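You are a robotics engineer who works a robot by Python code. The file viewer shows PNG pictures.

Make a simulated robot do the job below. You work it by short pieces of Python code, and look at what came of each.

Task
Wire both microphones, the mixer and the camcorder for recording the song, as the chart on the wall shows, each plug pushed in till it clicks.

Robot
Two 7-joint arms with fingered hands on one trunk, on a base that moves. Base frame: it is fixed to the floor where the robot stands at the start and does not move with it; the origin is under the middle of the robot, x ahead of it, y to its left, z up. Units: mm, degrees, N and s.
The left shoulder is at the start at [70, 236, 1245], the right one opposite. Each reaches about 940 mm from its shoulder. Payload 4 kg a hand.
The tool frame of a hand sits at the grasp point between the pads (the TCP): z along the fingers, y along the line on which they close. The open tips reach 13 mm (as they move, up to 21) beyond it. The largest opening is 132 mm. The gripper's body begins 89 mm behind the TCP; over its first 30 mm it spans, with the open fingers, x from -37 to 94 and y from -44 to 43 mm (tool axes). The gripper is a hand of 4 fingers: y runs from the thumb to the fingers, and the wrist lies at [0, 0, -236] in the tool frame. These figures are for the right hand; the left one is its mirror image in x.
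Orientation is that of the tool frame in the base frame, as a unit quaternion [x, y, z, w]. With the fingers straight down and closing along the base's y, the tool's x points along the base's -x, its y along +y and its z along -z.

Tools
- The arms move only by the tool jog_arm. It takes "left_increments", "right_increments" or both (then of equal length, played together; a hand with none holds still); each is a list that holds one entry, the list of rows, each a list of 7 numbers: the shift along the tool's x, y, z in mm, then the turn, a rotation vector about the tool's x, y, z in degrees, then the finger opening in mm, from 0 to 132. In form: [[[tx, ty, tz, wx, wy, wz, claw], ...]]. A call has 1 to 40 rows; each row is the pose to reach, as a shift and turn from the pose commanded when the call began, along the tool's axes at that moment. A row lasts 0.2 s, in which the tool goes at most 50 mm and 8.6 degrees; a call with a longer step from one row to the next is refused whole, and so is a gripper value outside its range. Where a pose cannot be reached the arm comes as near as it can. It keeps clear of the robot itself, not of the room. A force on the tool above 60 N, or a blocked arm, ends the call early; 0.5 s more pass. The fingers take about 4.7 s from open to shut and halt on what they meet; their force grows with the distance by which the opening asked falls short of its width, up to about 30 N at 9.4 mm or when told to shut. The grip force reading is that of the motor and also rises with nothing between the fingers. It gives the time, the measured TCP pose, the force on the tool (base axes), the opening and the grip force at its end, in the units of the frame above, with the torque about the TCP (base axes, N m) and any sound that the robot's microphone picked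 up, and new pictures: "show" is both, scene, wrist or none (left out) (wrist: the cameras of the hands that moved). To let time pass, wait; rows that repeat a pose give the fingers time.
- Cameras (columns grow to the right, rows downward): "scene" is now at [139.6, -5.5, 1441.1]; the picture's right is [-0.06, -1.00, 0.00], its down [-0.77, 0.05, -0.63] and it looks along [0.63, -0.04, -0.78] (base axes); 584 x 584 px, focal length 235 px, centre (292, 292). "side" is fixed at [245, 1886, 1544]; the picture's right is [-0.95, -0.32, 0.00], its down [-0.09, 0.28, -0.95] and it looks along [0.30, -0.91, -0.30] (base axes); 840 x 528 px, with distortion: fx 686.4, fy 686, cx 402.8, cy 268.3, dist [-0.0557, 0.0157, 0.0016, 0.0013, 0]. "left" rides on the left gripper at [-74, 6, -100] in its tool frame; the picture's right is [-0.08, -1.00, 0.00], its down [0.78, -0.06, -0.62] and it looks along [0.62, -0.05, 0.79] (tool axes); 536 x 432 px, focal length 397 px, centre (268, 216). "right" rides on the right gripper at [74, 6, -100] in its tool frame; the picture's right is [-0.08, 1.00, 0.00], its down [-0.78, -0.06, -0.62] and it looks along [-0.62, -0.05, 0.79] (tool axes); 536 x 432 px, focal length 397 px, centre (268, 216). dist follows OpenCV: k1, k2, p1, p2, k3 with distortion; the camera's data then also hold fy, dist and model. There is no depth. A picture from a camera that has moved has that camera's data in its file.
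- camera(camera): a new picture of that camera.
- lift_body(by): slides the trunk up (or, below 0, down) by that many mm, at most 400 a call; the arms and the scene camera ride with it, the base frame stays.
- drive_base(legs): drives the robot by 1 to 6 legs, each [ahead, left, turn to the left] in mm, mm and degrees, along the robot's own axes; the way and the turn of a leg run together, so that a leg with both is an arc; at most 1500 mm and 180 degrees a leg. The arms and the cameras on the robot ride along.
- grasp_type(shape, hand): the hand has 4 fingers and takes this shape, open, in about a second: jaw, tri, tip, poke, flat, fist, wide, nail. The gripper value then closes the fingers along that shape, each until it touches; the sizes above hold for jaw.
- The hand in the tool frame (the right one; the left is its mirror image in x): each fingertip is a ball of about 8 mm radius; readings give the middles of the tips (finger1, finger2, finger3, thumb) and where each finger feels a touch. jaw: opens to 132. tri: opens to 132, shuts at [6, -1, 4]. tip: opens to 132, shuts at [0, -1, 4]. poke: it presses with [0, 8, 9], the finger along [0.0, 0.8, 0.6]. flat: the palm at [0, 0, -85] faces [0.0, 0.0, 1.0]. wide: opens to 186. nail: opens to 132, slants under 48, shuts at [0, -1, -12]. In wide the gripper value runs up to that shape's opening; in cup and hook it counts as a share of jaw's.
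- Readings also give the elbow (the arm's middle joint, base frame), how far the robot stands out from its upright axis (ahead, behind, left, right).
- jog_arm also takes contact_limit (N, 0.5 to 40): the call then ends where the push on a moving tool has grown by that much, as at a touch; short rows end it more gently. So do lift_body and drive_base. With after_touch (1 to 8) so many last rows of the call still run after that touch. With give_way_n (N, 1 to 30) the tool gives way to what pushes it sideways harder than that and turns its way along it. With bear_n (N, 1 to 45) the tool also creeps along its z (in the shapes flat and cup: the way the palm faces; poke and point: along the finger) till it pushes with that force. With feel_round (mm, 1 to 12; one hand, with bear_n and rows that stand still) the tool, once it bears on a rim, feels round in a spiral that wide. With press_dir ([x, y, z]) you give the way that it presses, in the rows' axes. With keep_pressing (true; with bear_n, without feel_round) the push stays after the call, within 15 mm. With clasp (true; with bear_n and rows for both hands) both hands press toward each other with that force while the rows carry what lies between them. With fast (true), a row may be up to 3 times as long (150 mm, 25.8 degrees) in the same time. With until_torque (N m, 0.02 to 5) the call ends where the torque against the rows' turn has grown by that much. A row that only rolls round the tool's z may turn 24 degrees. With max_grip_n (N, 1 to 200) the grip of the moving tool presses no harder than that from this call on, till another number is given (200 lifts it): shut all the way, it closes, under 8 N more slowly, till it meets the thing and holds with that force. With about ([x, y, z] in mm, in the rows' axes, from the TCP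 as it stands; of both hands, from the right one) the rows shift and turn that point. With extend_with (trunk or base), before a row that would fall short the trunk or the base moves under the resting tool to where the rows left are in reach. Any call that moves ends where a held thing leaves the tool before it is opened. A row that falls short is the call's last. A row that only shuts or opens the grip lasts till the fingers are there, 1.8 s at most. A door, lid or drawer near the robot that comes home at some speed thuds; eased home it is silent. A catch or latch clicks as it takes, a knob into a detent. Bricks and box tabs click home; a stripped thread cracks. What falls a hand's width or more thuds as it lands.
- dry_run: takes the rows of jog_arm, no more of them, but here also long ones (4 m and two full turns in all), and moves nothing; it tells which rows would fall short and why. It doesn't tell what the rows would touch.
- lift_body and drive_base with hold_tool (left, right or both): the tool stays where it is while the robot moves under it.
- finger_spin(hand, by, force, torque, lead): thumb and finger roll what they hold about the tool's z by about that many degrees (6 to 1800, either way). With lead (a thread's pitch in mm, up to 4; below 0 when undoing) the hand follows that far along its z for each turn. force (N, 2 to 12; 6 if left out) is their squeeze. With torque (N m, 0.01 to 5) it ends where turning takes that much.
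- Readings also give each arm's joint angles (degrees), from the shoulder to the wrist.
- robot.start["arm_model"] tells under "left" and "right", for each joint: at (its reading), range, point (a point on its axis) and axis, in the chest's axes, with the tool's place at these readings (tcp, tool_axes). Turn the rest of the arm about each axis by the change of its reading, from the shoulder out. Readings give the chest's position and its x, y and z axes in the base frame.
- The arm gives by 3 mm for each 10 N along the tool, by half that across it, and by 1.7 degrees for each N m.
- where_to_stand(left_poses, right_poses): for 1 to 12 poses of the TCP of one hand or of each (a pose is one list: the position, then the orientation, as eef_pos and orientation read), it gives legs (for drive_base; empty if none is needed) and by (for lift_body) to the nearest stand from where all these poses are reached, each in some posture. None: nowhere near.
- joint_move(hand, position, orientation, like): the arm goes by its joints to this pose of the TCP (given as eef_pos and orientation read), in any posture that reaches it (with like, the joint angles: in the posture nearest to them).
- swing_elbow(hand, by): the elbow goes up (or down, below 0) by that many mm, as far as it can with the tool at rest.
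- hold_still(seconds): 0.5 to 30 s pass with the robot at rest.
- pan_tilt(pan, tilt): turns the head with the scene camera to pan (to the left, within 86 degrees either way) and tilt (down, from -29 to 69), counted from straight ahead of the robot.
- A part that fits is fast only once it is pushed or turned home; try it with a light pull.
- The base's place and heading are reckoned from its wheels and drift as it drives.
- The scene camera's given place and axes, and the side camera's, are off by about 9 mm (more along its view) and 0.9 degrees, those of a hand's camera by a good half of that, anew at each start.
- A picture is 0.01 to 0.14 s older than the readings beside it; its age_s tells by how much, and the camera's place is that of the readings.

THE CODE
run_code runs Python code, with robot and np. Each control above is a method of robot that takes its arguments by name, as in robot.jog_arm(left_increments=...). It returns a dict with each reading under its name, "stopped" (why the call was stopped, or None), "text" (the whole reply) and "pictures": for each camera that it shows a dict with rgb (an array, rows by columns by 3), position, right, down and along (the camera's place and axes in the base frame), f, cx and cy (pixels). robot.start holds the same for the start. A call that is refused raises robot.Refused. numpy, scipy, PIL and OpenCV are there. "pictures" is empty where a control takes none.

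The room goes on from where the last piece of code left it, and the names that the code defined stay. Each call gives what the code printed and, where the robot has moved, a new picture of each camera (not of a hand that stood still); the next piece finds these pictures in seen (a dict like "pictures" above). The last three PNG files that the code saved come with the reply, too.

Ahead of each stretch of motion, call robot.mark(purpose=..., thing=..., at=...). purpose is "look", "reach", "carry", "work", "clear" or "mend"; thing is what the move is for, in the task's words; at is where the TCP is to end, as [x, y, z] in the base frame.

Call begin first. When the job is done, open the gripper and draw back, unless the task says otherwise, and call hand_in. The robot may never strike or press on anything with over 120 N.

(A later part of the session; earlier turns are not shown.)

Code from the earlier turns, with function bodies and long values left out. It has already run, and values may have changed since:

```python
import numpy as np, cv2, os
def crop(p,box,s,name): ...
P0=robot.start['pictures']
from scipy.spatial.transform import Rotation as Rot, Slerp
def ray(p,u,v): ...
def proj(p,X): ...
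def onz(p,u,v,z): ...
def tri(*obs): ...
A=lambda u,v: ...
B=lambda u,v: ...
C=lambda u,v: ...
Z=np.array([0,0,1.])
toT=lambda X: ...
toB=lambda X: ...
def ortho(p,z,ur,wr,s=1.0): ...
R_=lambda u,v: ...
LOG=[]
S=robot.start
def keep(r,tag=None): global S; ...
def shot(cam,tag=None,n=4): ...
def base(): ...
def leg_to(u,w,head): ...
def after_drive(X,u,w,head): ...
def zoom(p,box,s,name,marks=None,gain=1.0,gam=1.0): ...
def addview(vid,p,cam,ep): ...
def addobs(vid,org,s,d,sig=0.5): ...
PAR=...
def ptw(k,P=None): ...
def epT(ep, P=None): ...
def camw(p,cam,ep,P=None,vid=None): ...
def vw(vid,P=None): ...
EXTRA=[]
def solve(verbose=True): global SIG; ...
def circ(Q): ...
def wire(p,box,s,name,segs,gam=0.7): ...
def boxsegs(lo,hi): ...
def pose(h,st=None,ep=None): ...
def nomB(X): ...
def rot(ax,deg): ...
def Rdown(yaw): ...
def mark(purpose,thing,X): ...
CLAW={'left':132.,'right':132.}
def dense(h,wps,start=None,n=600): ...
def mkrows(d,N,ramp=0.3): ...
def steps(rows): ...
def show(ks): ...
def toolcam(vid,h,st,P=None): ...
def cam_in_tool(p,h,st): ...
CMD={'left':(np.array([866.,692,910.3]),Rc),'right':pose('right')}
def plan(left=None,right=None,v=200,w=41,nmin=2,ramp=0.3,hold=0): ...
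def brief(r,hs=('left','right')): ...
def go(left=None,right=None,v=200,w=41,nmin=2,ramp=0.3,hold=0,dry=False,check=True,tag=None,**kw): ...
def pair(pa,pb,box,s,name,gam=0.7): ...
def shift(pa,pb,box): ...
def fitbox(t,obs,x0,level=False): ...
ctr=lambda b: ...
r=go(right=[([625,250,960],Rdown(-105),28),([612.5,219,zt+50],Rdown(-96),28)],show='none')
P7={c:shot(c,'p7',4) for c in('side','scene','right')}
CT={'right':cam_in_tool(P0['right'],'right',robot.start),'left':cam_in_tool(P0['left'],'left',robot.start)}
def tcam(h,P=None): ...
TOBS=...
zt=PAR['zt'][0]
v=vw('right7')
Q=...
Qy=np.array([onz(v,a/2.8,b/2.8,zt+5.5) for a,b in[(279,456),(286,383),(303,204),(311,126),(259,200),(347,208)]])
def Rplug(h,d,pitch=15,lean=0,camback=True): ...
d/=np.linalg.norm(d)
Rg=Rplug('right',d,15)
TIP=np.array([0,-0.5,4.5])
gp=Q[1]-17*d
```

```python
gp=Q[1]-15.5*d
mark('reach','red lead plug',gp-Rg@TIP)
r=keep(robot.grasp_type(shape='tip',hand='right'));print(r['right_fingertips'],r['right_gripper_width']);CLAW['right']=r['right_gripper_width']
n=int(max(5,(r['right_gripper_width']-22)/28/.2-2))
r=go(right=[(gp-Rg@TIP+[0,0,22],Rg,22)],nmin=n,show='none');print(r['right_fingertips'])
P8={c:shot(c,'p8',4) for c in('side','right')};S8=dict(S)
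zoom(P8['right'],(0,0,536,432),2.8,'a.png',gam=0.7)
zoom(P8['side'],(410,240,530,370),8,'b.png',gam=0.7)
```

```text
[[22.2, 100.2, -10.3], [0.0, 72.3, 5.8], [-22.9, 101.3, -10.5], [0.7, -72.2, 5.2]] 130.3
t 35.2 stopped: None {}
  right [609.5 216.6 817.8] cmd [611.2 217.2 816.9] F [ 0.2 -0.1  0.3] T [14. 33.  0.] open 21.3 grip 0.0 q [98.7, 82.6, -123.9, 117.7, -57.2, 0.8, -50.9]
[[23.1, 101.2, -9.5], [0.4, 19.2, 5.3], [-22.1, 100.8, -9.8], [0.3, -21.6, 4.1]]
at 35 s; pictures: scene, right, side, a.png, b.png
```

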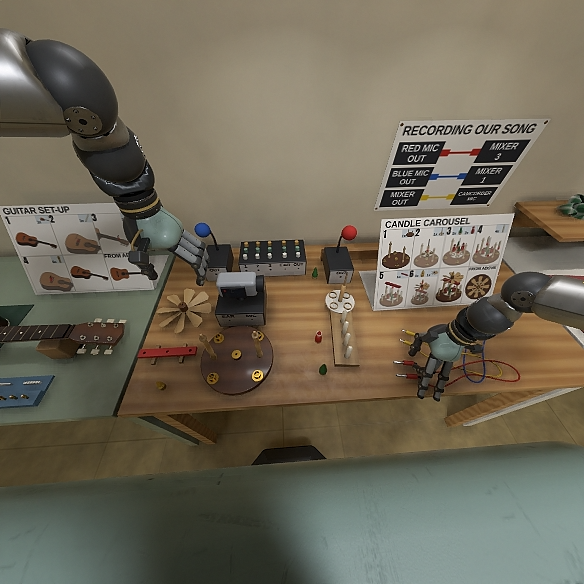

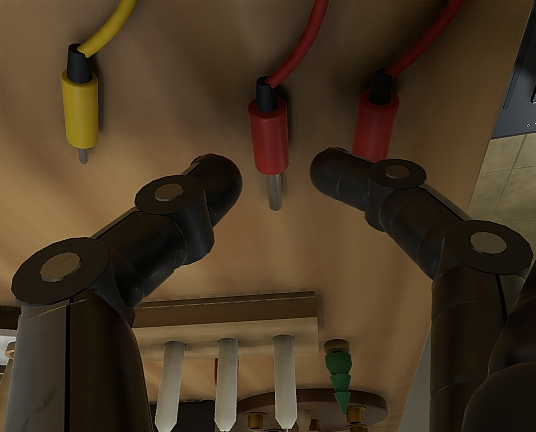

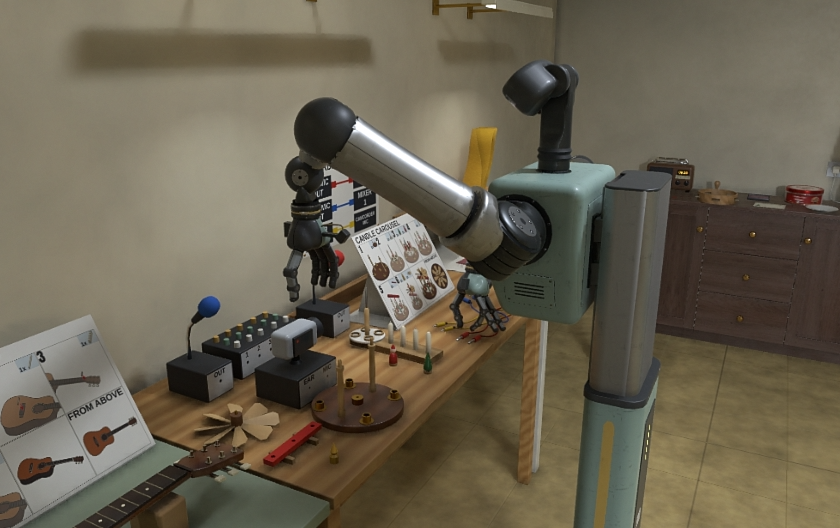

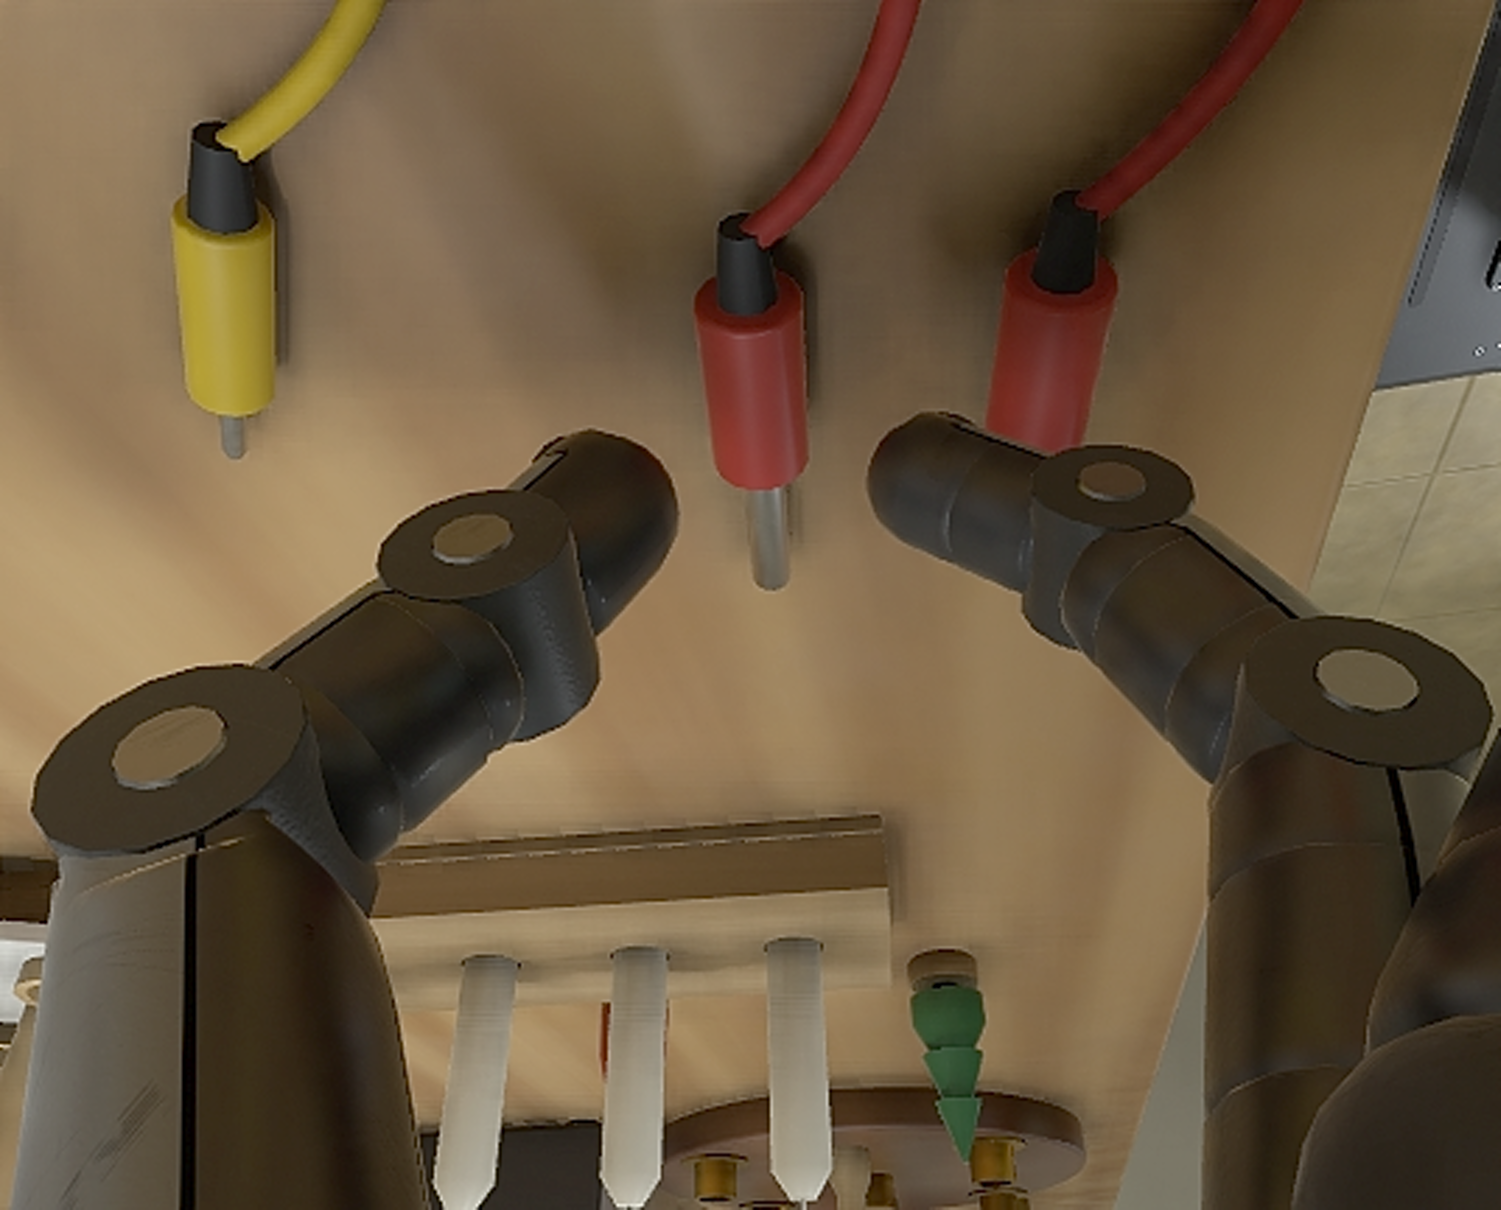

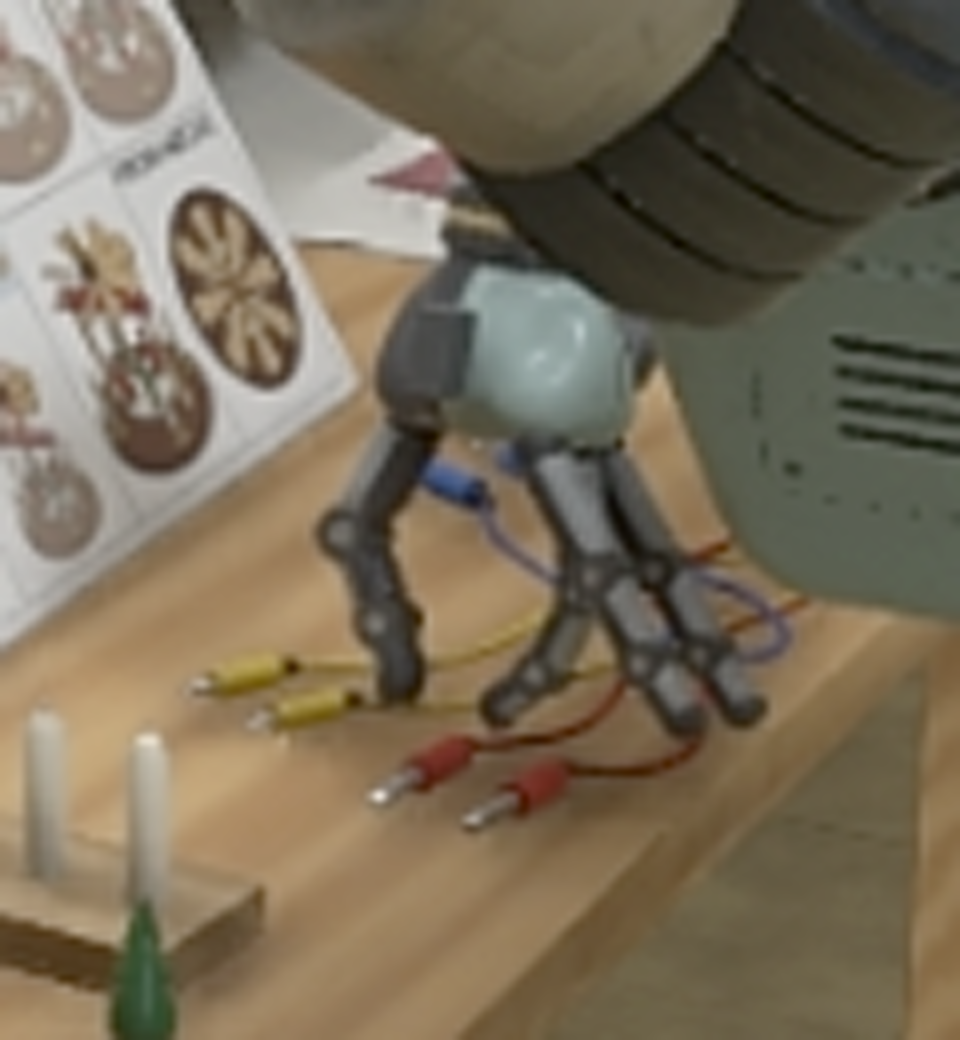

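```python
addview('right8',P8['right'],'right',1)
TOBS+=[('right',[0,19.3,5],np.array([936,481])/2.8),('right',[0,-21.4,4.1],np.array([601,508])/2.8)]
for h,X,q in TOBS[-2:]: print(h,proj(tcam(h),X)-q)
v=vw('right8');Q8=np.array([onz(v,a/2.8,b/2.8,zt+7) for a,b in[(770,577),(761,457),(749,302),(738,226)]]);print(Q8,np.linalg.norm(np.diff(Q8,axis=0),axis=1))
c=CMD['right'][0]
r=go(right=[(c+[3,0,-12],Rg,22),(c+[3,0,-30],Rg,22)],v=20,ramp=0.05,contact_limit=2.5,show='wrist');print(r['text'])
zoom(shot('right'),(130,50,410,280),5,'a.png',gam=0.7)
```

```text
right [-0.2 -0. ]
right [-2.8  0.1]
[[617.9 260.6 791. ]
 [613.9 233.5 791. ]
 [610.1 206.8 791. ]
 [609.2 196.1 791. ]] [27.4 26.9 10.8]
t 37.2 stopped: stopped in row 8 (right hand): the force on the tool changed by as much as was asked; the commanded pose now lies on the row's line, as far along as the tool got {'right_touch': [None, None, None, [6.1, -23.3, 14.8]], 'stopped in row 8 (right hand)': "the force on the tool changed by as much as was asked; the commanded pose now lies on the row's line, as far along as the tool got"}
  right [613.1 217.9 796.1] cmd [613.1 217.9 796.1] F [-1.  -0.6  1. ] T [31. -5.  0.] open 21.6 grip 0.0 q [95.4, 80.3, -124.8, 115.2, -53.1, 0.1, -51.7]
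clock: 37.2
left_eef_pos: [847.4, 660.7, 1088.2]
left_orientation: [0.997, -0.08, 0.001, 0.001]
left_wrist_force: [0.5, 0.8, -0.4]
left_torque: [-0.01, 0.05, -0.01]
left_gripper_width: 81.4
left_grasp_force: 0.1
left_shape: jaw
left_fingertips: [[-23.3, 50.1, 4.1], [0.2, 48.3, 6.3], [23.1, 48.4, 4.1], [0.1, -52.1, 4.2]]
left_joint angles: [135.1, 37.4, -122.9, 111.1, -74.7, 30.9, 67.6]
left_elbow: [678.0, 899.4, 1439.8]
right_eef_pos: [646.8, 103.3, 796.1]
right_orientation: [-0.593, 0.795, 0.075, 0.105]
right_wrist_force: [-1.1, -0.4, 1.0]
right_torque: [0.03, -0.01, 0.0]
right_gripper_width: 21.6
right_grasp_force: 0.0
right_shape: tip
right_fingertips: [[23.1, 101.2, -9.5], [-0.3, 19.3, 6.5], [-22.1, 100.8, -9.8], [0.3, -21.6, 4.1]]
right_touch: [-, -, -, [6.1, -23.3, 14.8]]
right_joint angles: [95.4, 80.3, -124.8, 115.2, -53.1, 0.1, -51.7]
right_elbow: [388.1, -63.8, 1233.6]
right joints allow a turn about the tool's z of: [220.0, -120.0]
trunk travel left (down, up): [-723.0, 217.0]
robot x, y, heading: [328.3, 527.1, -9.4]
stands out: [544.0, 288.0, 504.0, 648.0]
chest position: [329.9, 526.0, 1243.3]
chest axes: [[0.9873, -0.159, -0.0028], [0.159, 0.9873, 0.0008], [0.0027, -0.0013, 1.0]]
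head pan, tilt: [-3.5, 50.6]
stopped in row 8 (right hand): the force on the tool changed by as much as was asked; the commanded pose now lies on the row's line, as far along as the tool got
at 37 s; pictures: scene, right, side, a.png
```

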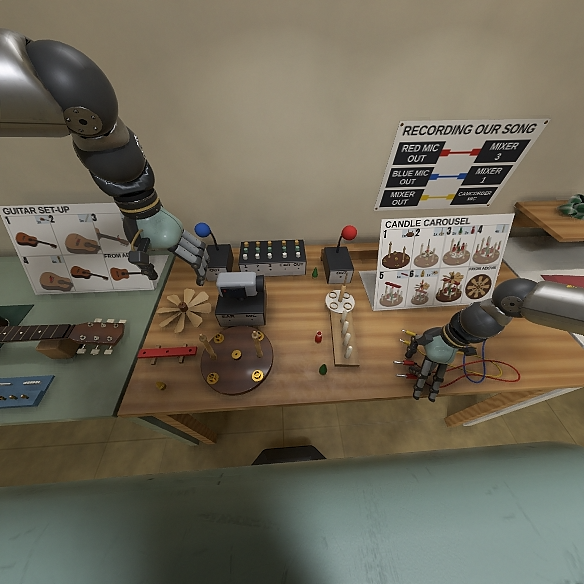

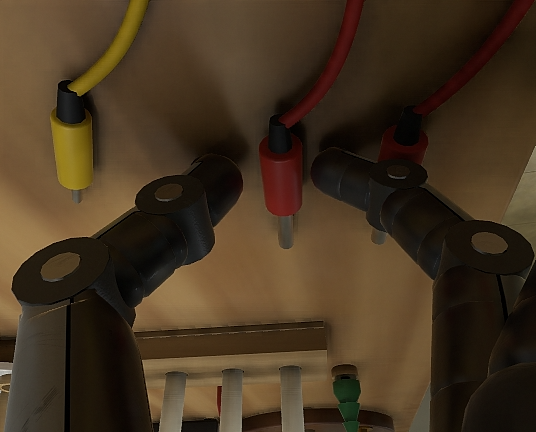

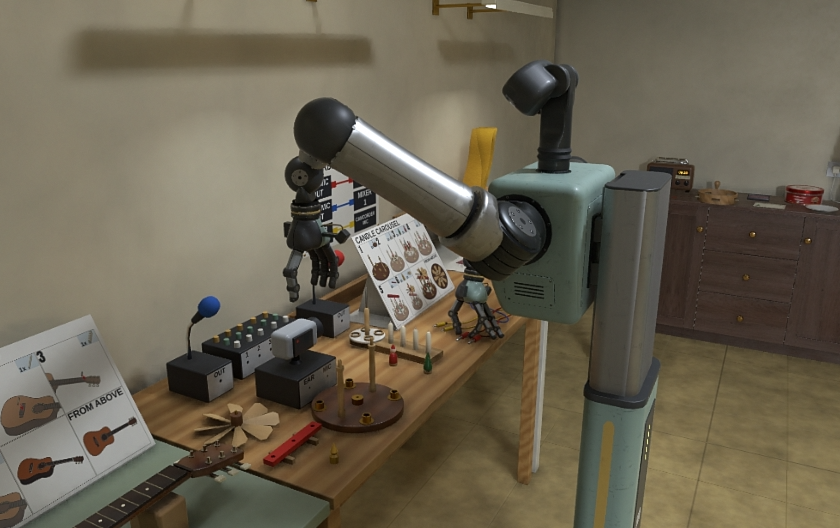

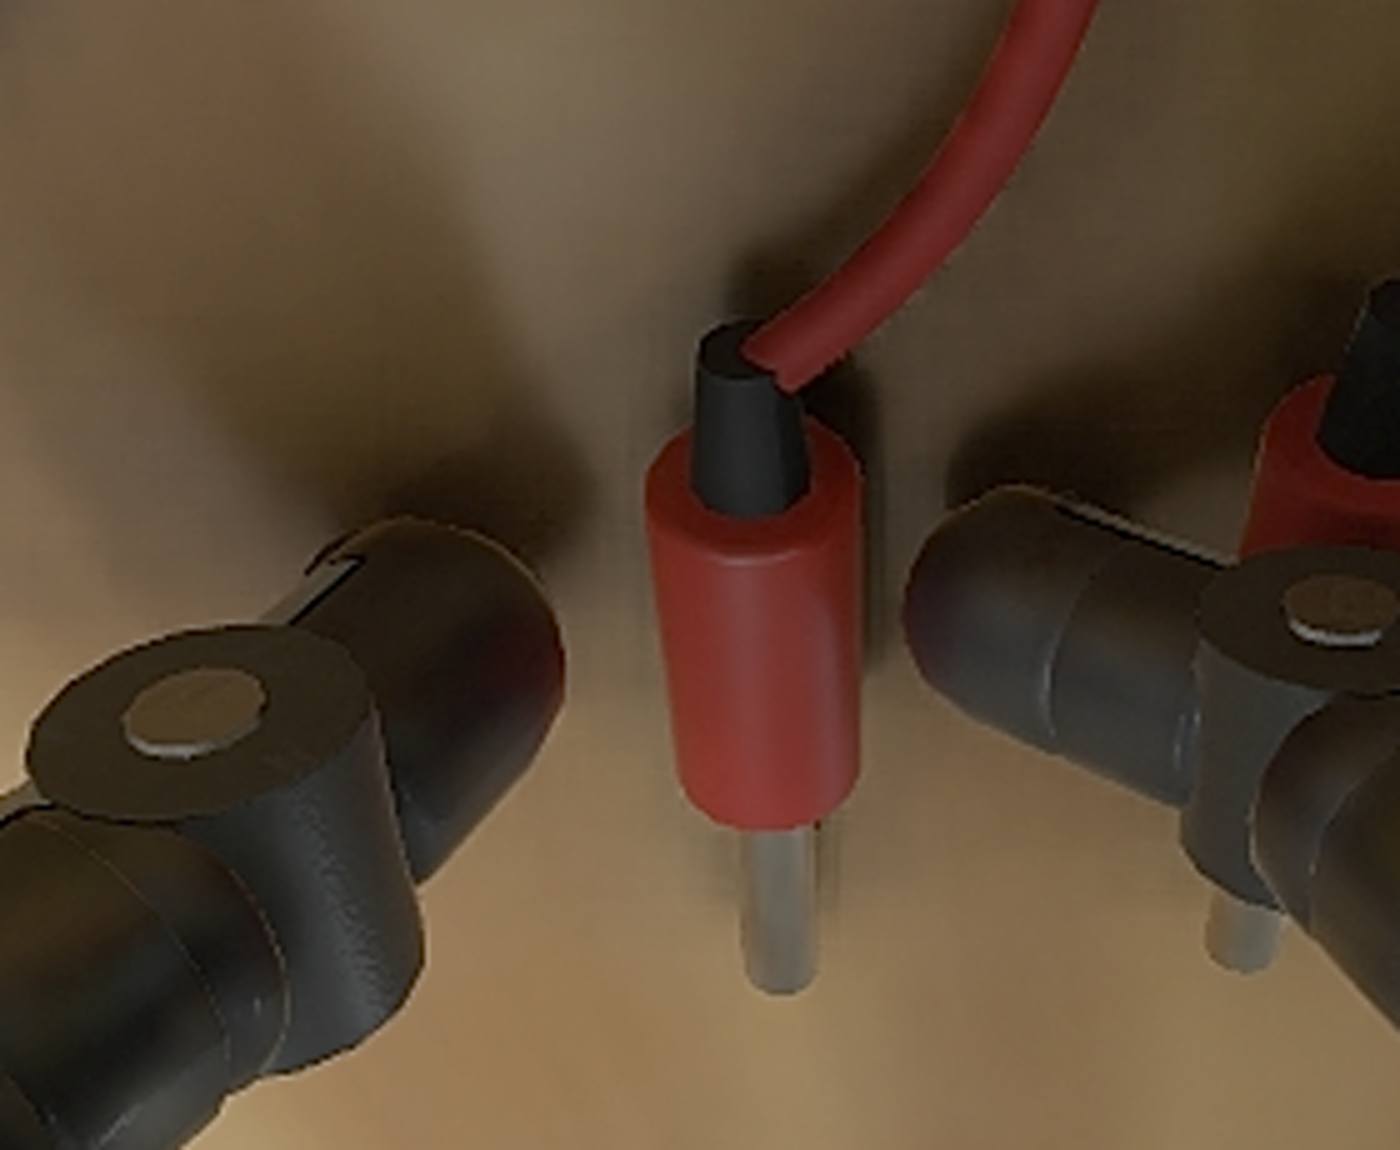

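```python
def grip(h,o,n=1,**kw):
    r=keep(robot.jog_arm(**{h+'_increments':[[[0,0,0,0,0,0,o]]*n]},**kw));CLAW[h]=o
    if 'bear_n' in kw: CMD[h]=pose(h)
    brief(r,[h]);print('  tips',r[h+'_fingertips'][1],r[h+'_fingertips'][3]);return r
r=grip('right',0,max_grip_n=15,show='none')
pa=shot('right')
mark('carry','red lead',[600,180,850])
r=go(right=[(CMD['right'][0]+[0,0,18],),(CMD['right'][0]+[-4,-14,55],)],v=70,show='none');print(r['right_fingertips'])
pb=shot('right');pair(pa,pb,(190,70,360,270),4.5,'a.png')
```

```text
t 38.6 stopped: None {'right_touch': [None, [-0.2, 5.3, 6.5], None, [1.2, -7.6, 5.4]]}
  right [612.8 217.8 795.8] cmd [613.1 217.9 796.1] F [ 0.1 -0.   1. ] T [ 32.  46. -30.] open 8.7 grip 15.0 q [95.4, 80.2, -124.8, 115.2, -53.1, 0.1, -51.7]
  tips [-0.7, 10.3, 5.1] [0.3, -14.5, 3.3]
t 40.2 stopped: None {'right_touch': [None, [0.3, 4.5, 6.3], None, [1.5, -7.8, 4.9]]}
  right [608.5 202.2 852. ] cmd [609.1 203.9 851.1] F [-0.4  0.7  0.3] T [ -2.  10. -20.] open 8.7 grip 14.8 q [101.2, 86.3, -119.0, 118.9, -64.6, 3.5, -51.6]
[[22.5, 87.7, -1.5], [-0.7, 10.3, 5.1], [-22.2, 87.7, -0.5], [0.3, -14.5, 3.3]]
at 40 s; pictures: scene, right, side, a.png
```

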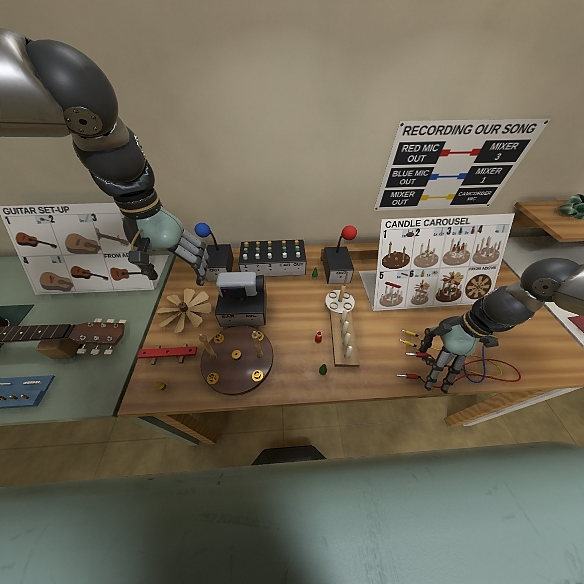

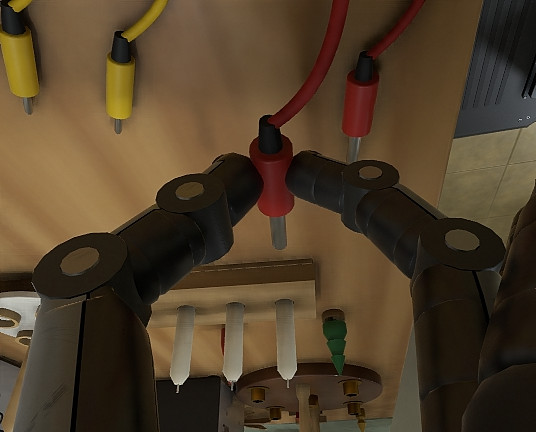

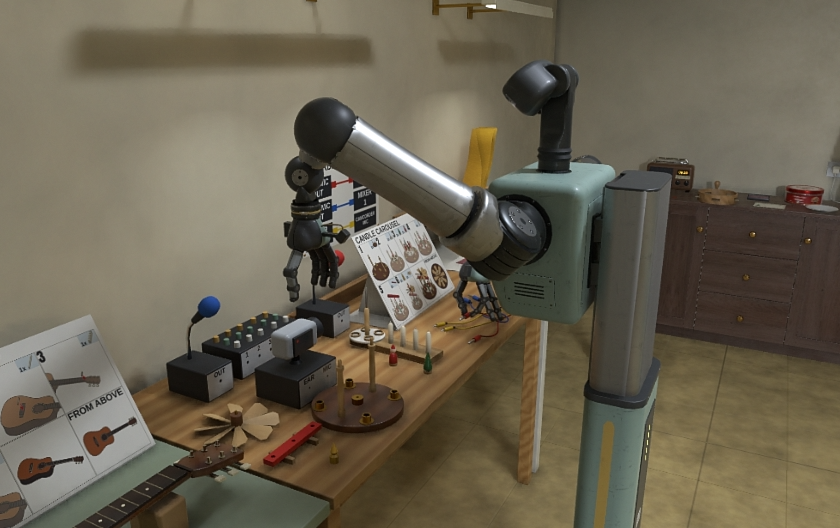

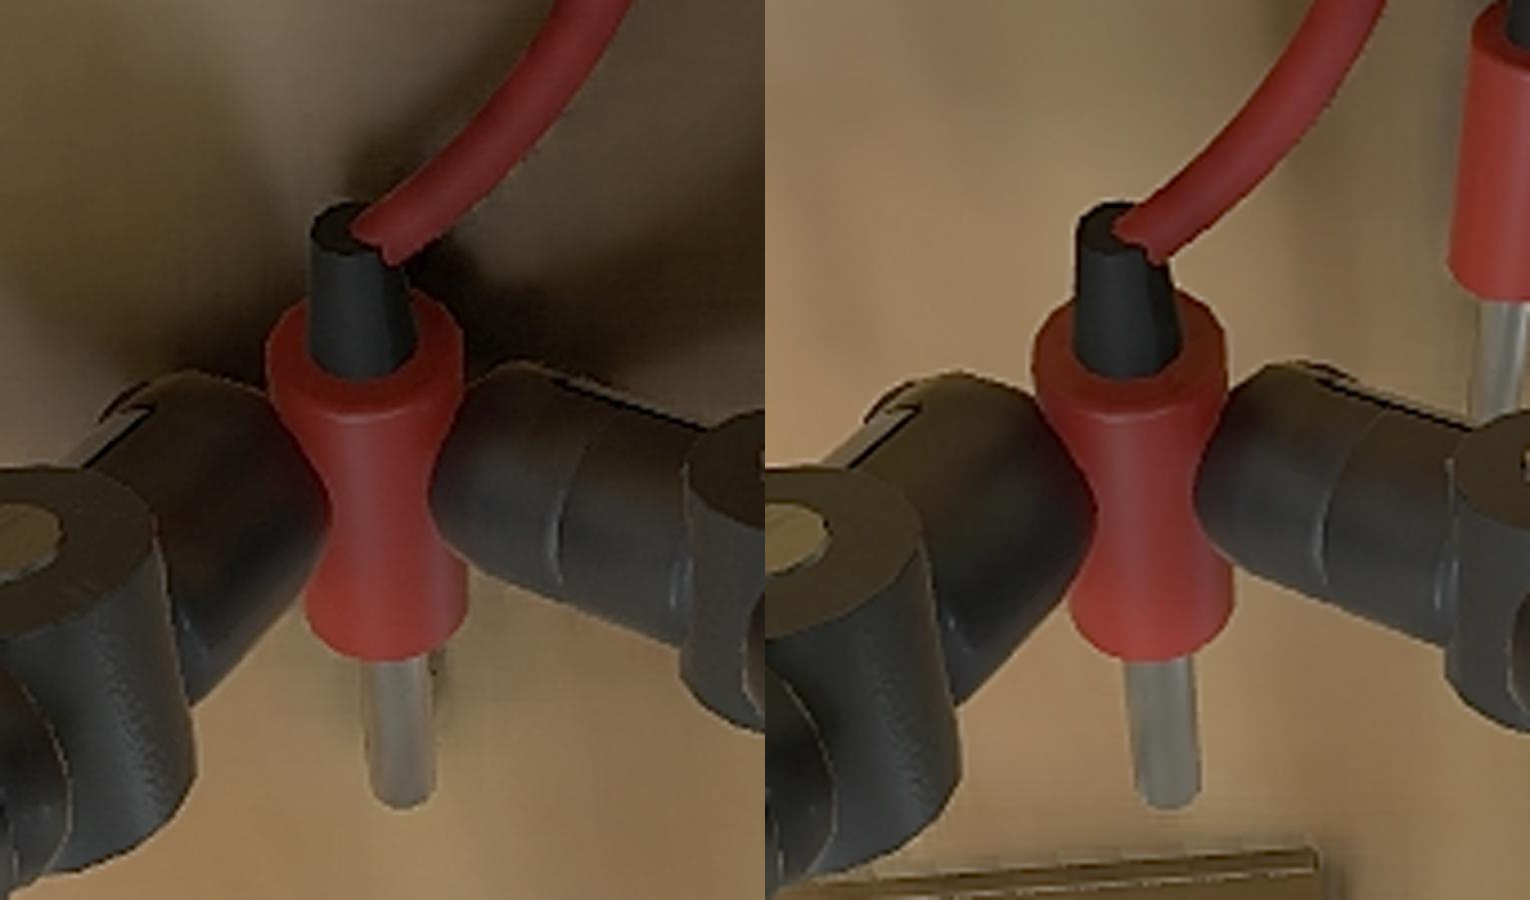

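```python
EXTRA.append(lambda P:[(P['zt'][0]-780.3)/0.5]); zt=780.3
EU,EW=np.array([1.,0,0]),np.array([0,1.,0])
Rup=lambda h,yaw,up,lean=0: rot(Z,yaw)@rot(EW,-up)@Rplug(h,EU,15,lean)
wp=[([598,105,905],Rup('right',62,5)),([596,5,1000],Rup('right',35,15)),([592,-35,1100],Rup('right',10,25)),([590,-30,1200],Rup('right',-10,35)),([590,-30,1310],Rup('right',-15,45))]
go(right=wp+[([590,-30,1520],Rup('right',-15,65)),([620,100,1620],Rup('right',-5,70)),([640,540,1620],Rup('right',20,70)),([850,555,1560],Rup('right',20,70))],dry=True)
mark('carry','red lead',[590,-30,1520])
r=go(right=wp,v=160,show='none')
p=shot('scene');zoom(p,(370,270,570,420),7,'a.png',gam=0.7)
```

```text
note: 40 rows, steps [(np.float64(51.807605556584356), np.float64(12.293033410493035))]
['right hand would fall short: row 38, 39, 40 (row 38: joint 2 at its end (1 is at the shoulder); short by 15.0 mm and 0.0 degrees; another posture of the arm reaches the last pose; with extend_with the robot looks for a place from which the rows are in reach)']
t 45.8 stopped: None {'right_touch': [None, [-0.3, 6.5, 6.4], None, [0.8, -7.0, 6.1]]}
  right [ 591.1  -32.  1307.9] cmd [ 590.  -30. 1310.] F [-0.6 -0.  -0.1] T [  2. -10. -10.] open 8.2 grip 6.4 q [83.7, 128.2, -40.0, 120.9, -66.9, 11.5, 22.6]
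at 46 s; pictures: scene, right, side, a.png
```

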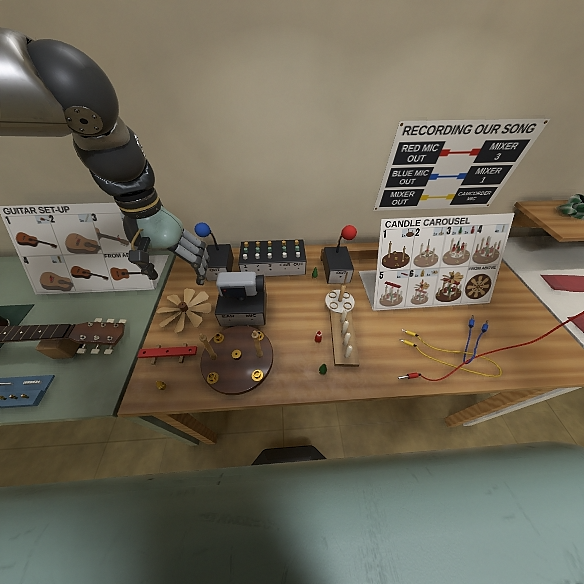

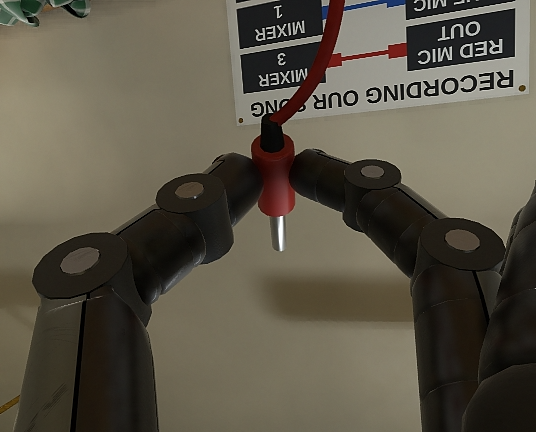

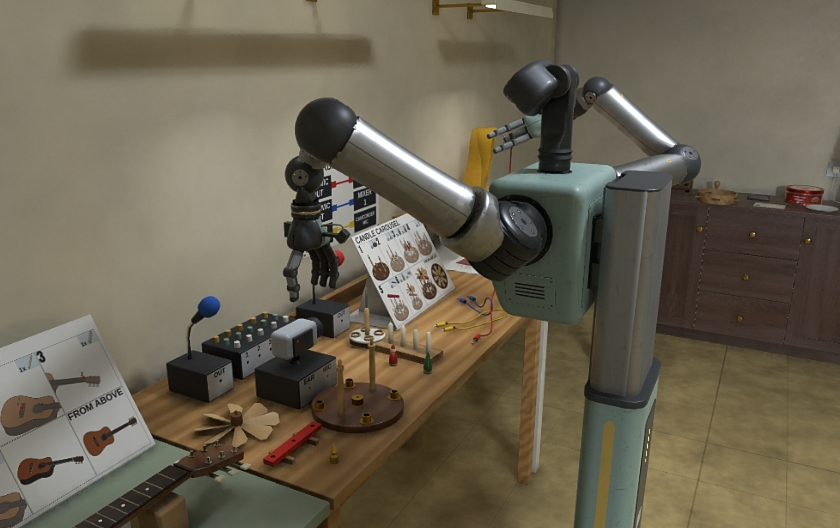

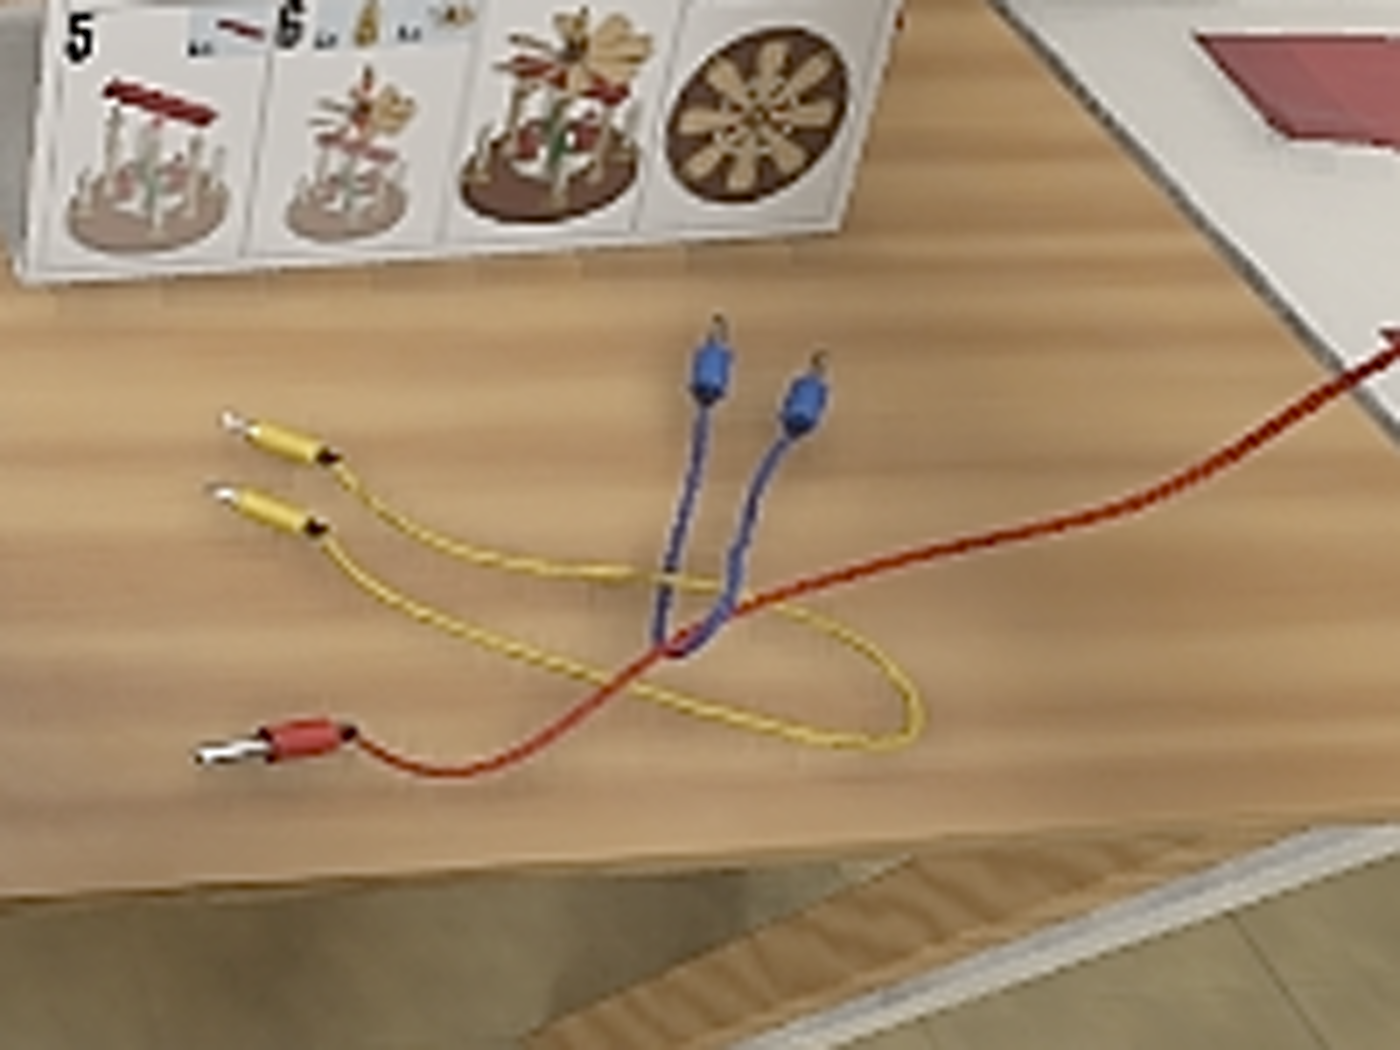

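```python
ps=shot('side',n=6);pr=shot('right');zoom(ps,(420,270,520,360),11,'a.png',gam=0.7)
pair(pb,pr,(190,70,360,270),4.5,'b.png')
zoom(p,(440,310,510,390),14,'c.png',gam=0.7)
vc=camw(p,'scene',1)
for z in(0,30,60,90): print(z,onz(vc,370+680/7,270+645/7,zt+z),onz(vc,370+730/7,270+612/7,zt+z))
```

```text
0 [606.8  41.6 780.3] [619.9  12.3 780.3]
30 [595.5  65.7 810.3] [608.   37.7 810.3]
60 [584.2  89.8 840.3] [596.1  63.1 840.3]
90 [572.9 113.9 870.3] [584.2  88.5 870.3]
at 46 s; pictures: a.png, b.png, c.png
```

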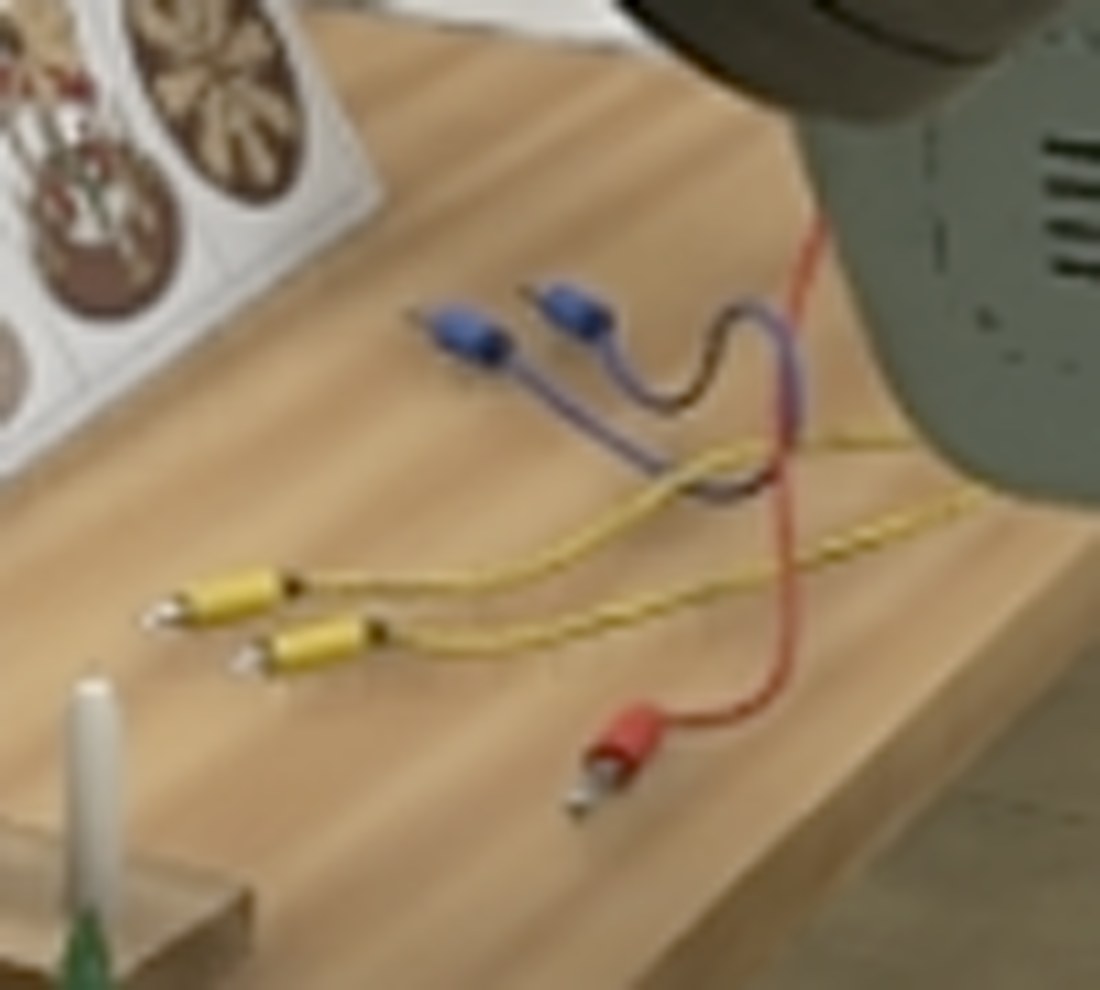

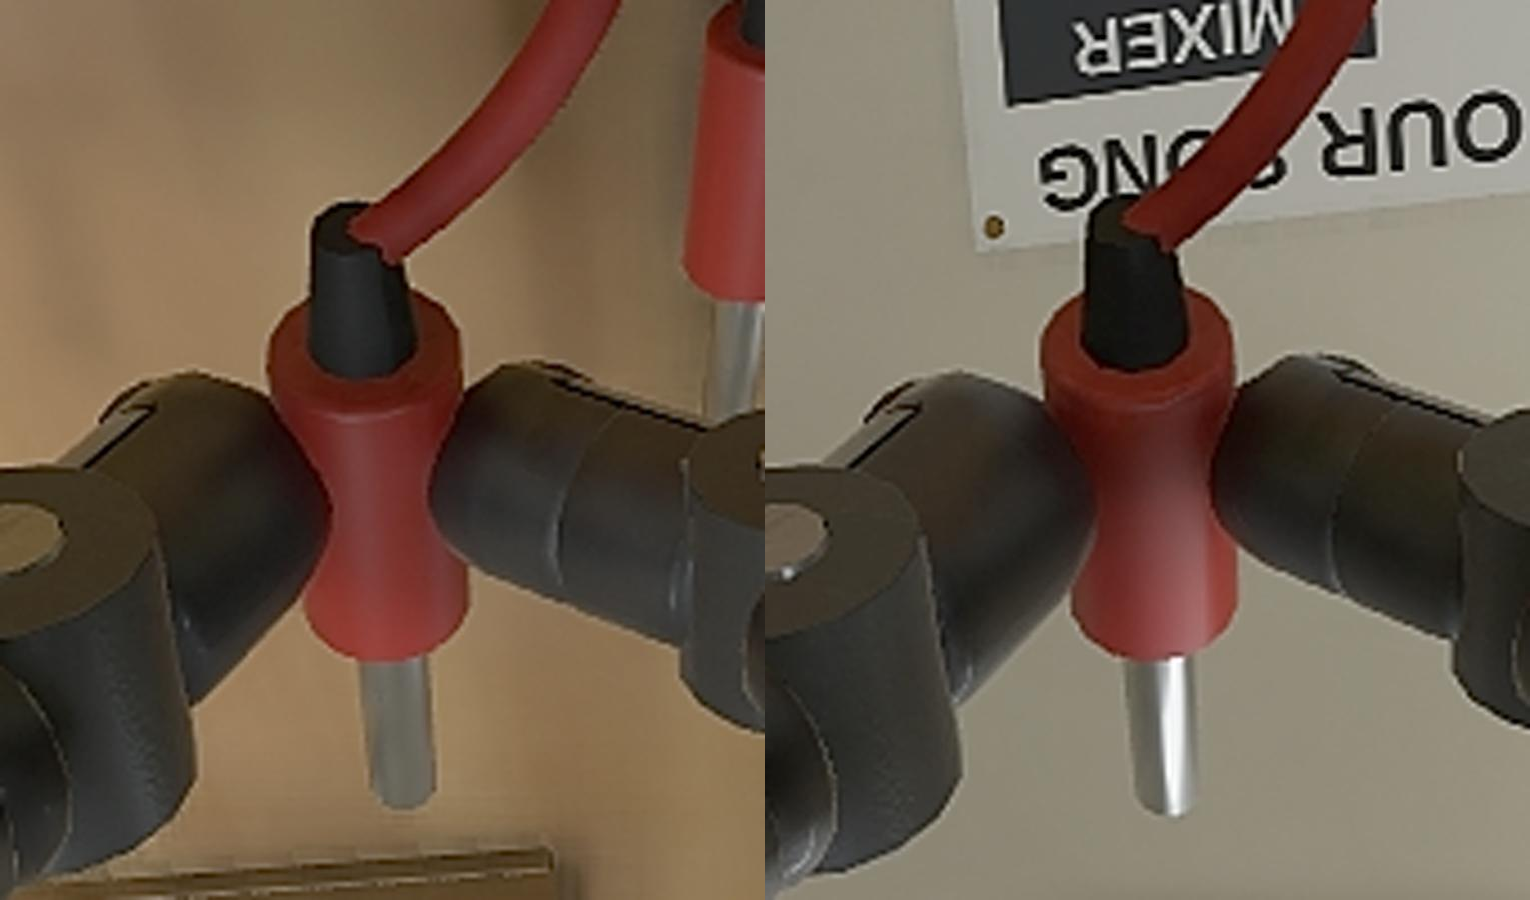

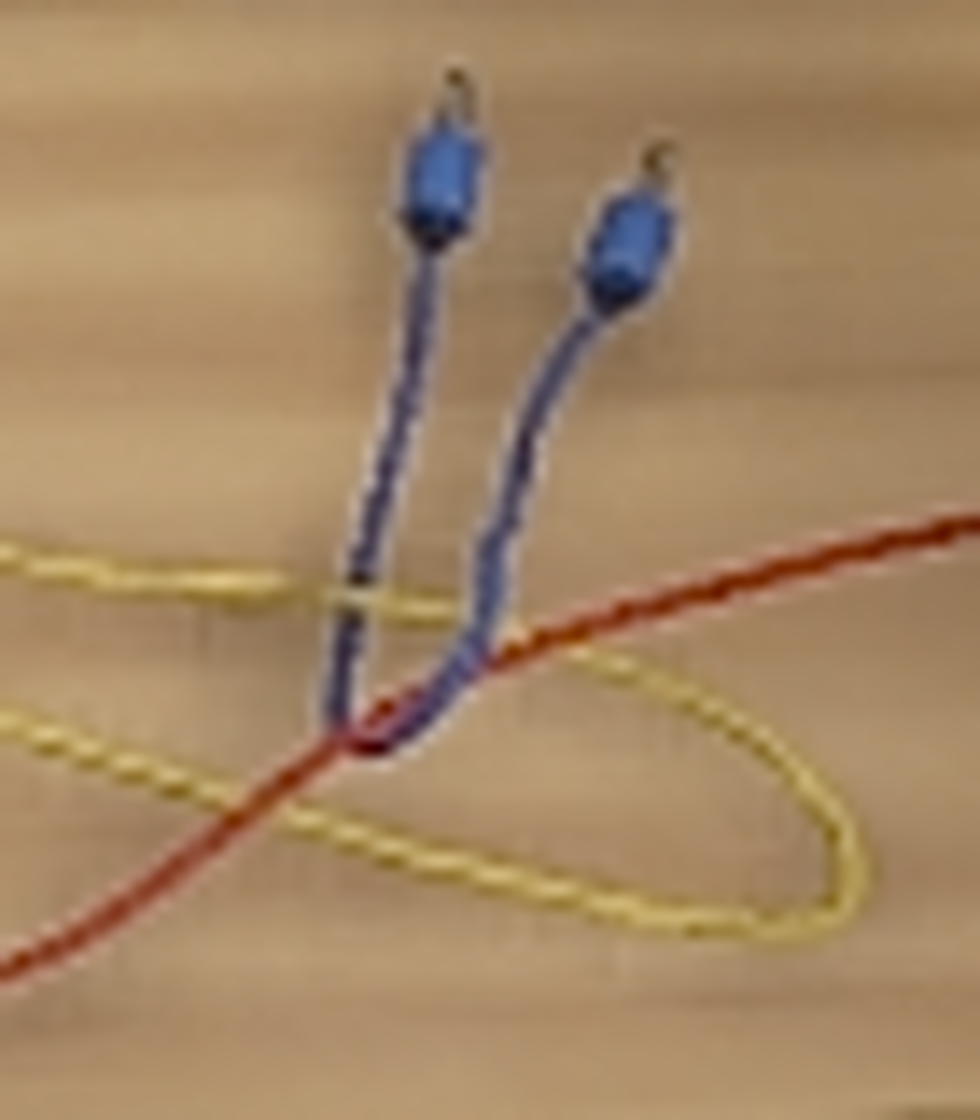

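```python
r=go(right=[([625,-45,1400],Rup('right',-15,55))],v=90,show='none')
p=shot('scene');ps=shot('side');zoom(p,(390,290,560,400),8,'a.png',gam=0.7);zoom(ps,(420,270,520,360),9,'b.png',gam=0.7)
```

```text
t 47.6 stopped: None {'right_touch': [None, [0.1, 5.8, 6.8], None, [1.5, -7.5, 6.2]]}
  right [ 626.7  -49.4 1398.8] cmd [ 625.  -45. 1400.] F [ 0.6  0.  -0.4] T [-45.  22.  20.] open 8.2 grip 6.7 q [77.2, 121.8, -29.3, 111.8, -64.4, 8.7, 21.7]
at 48 s; pictures: scene, right, side, a.png, b.png
```

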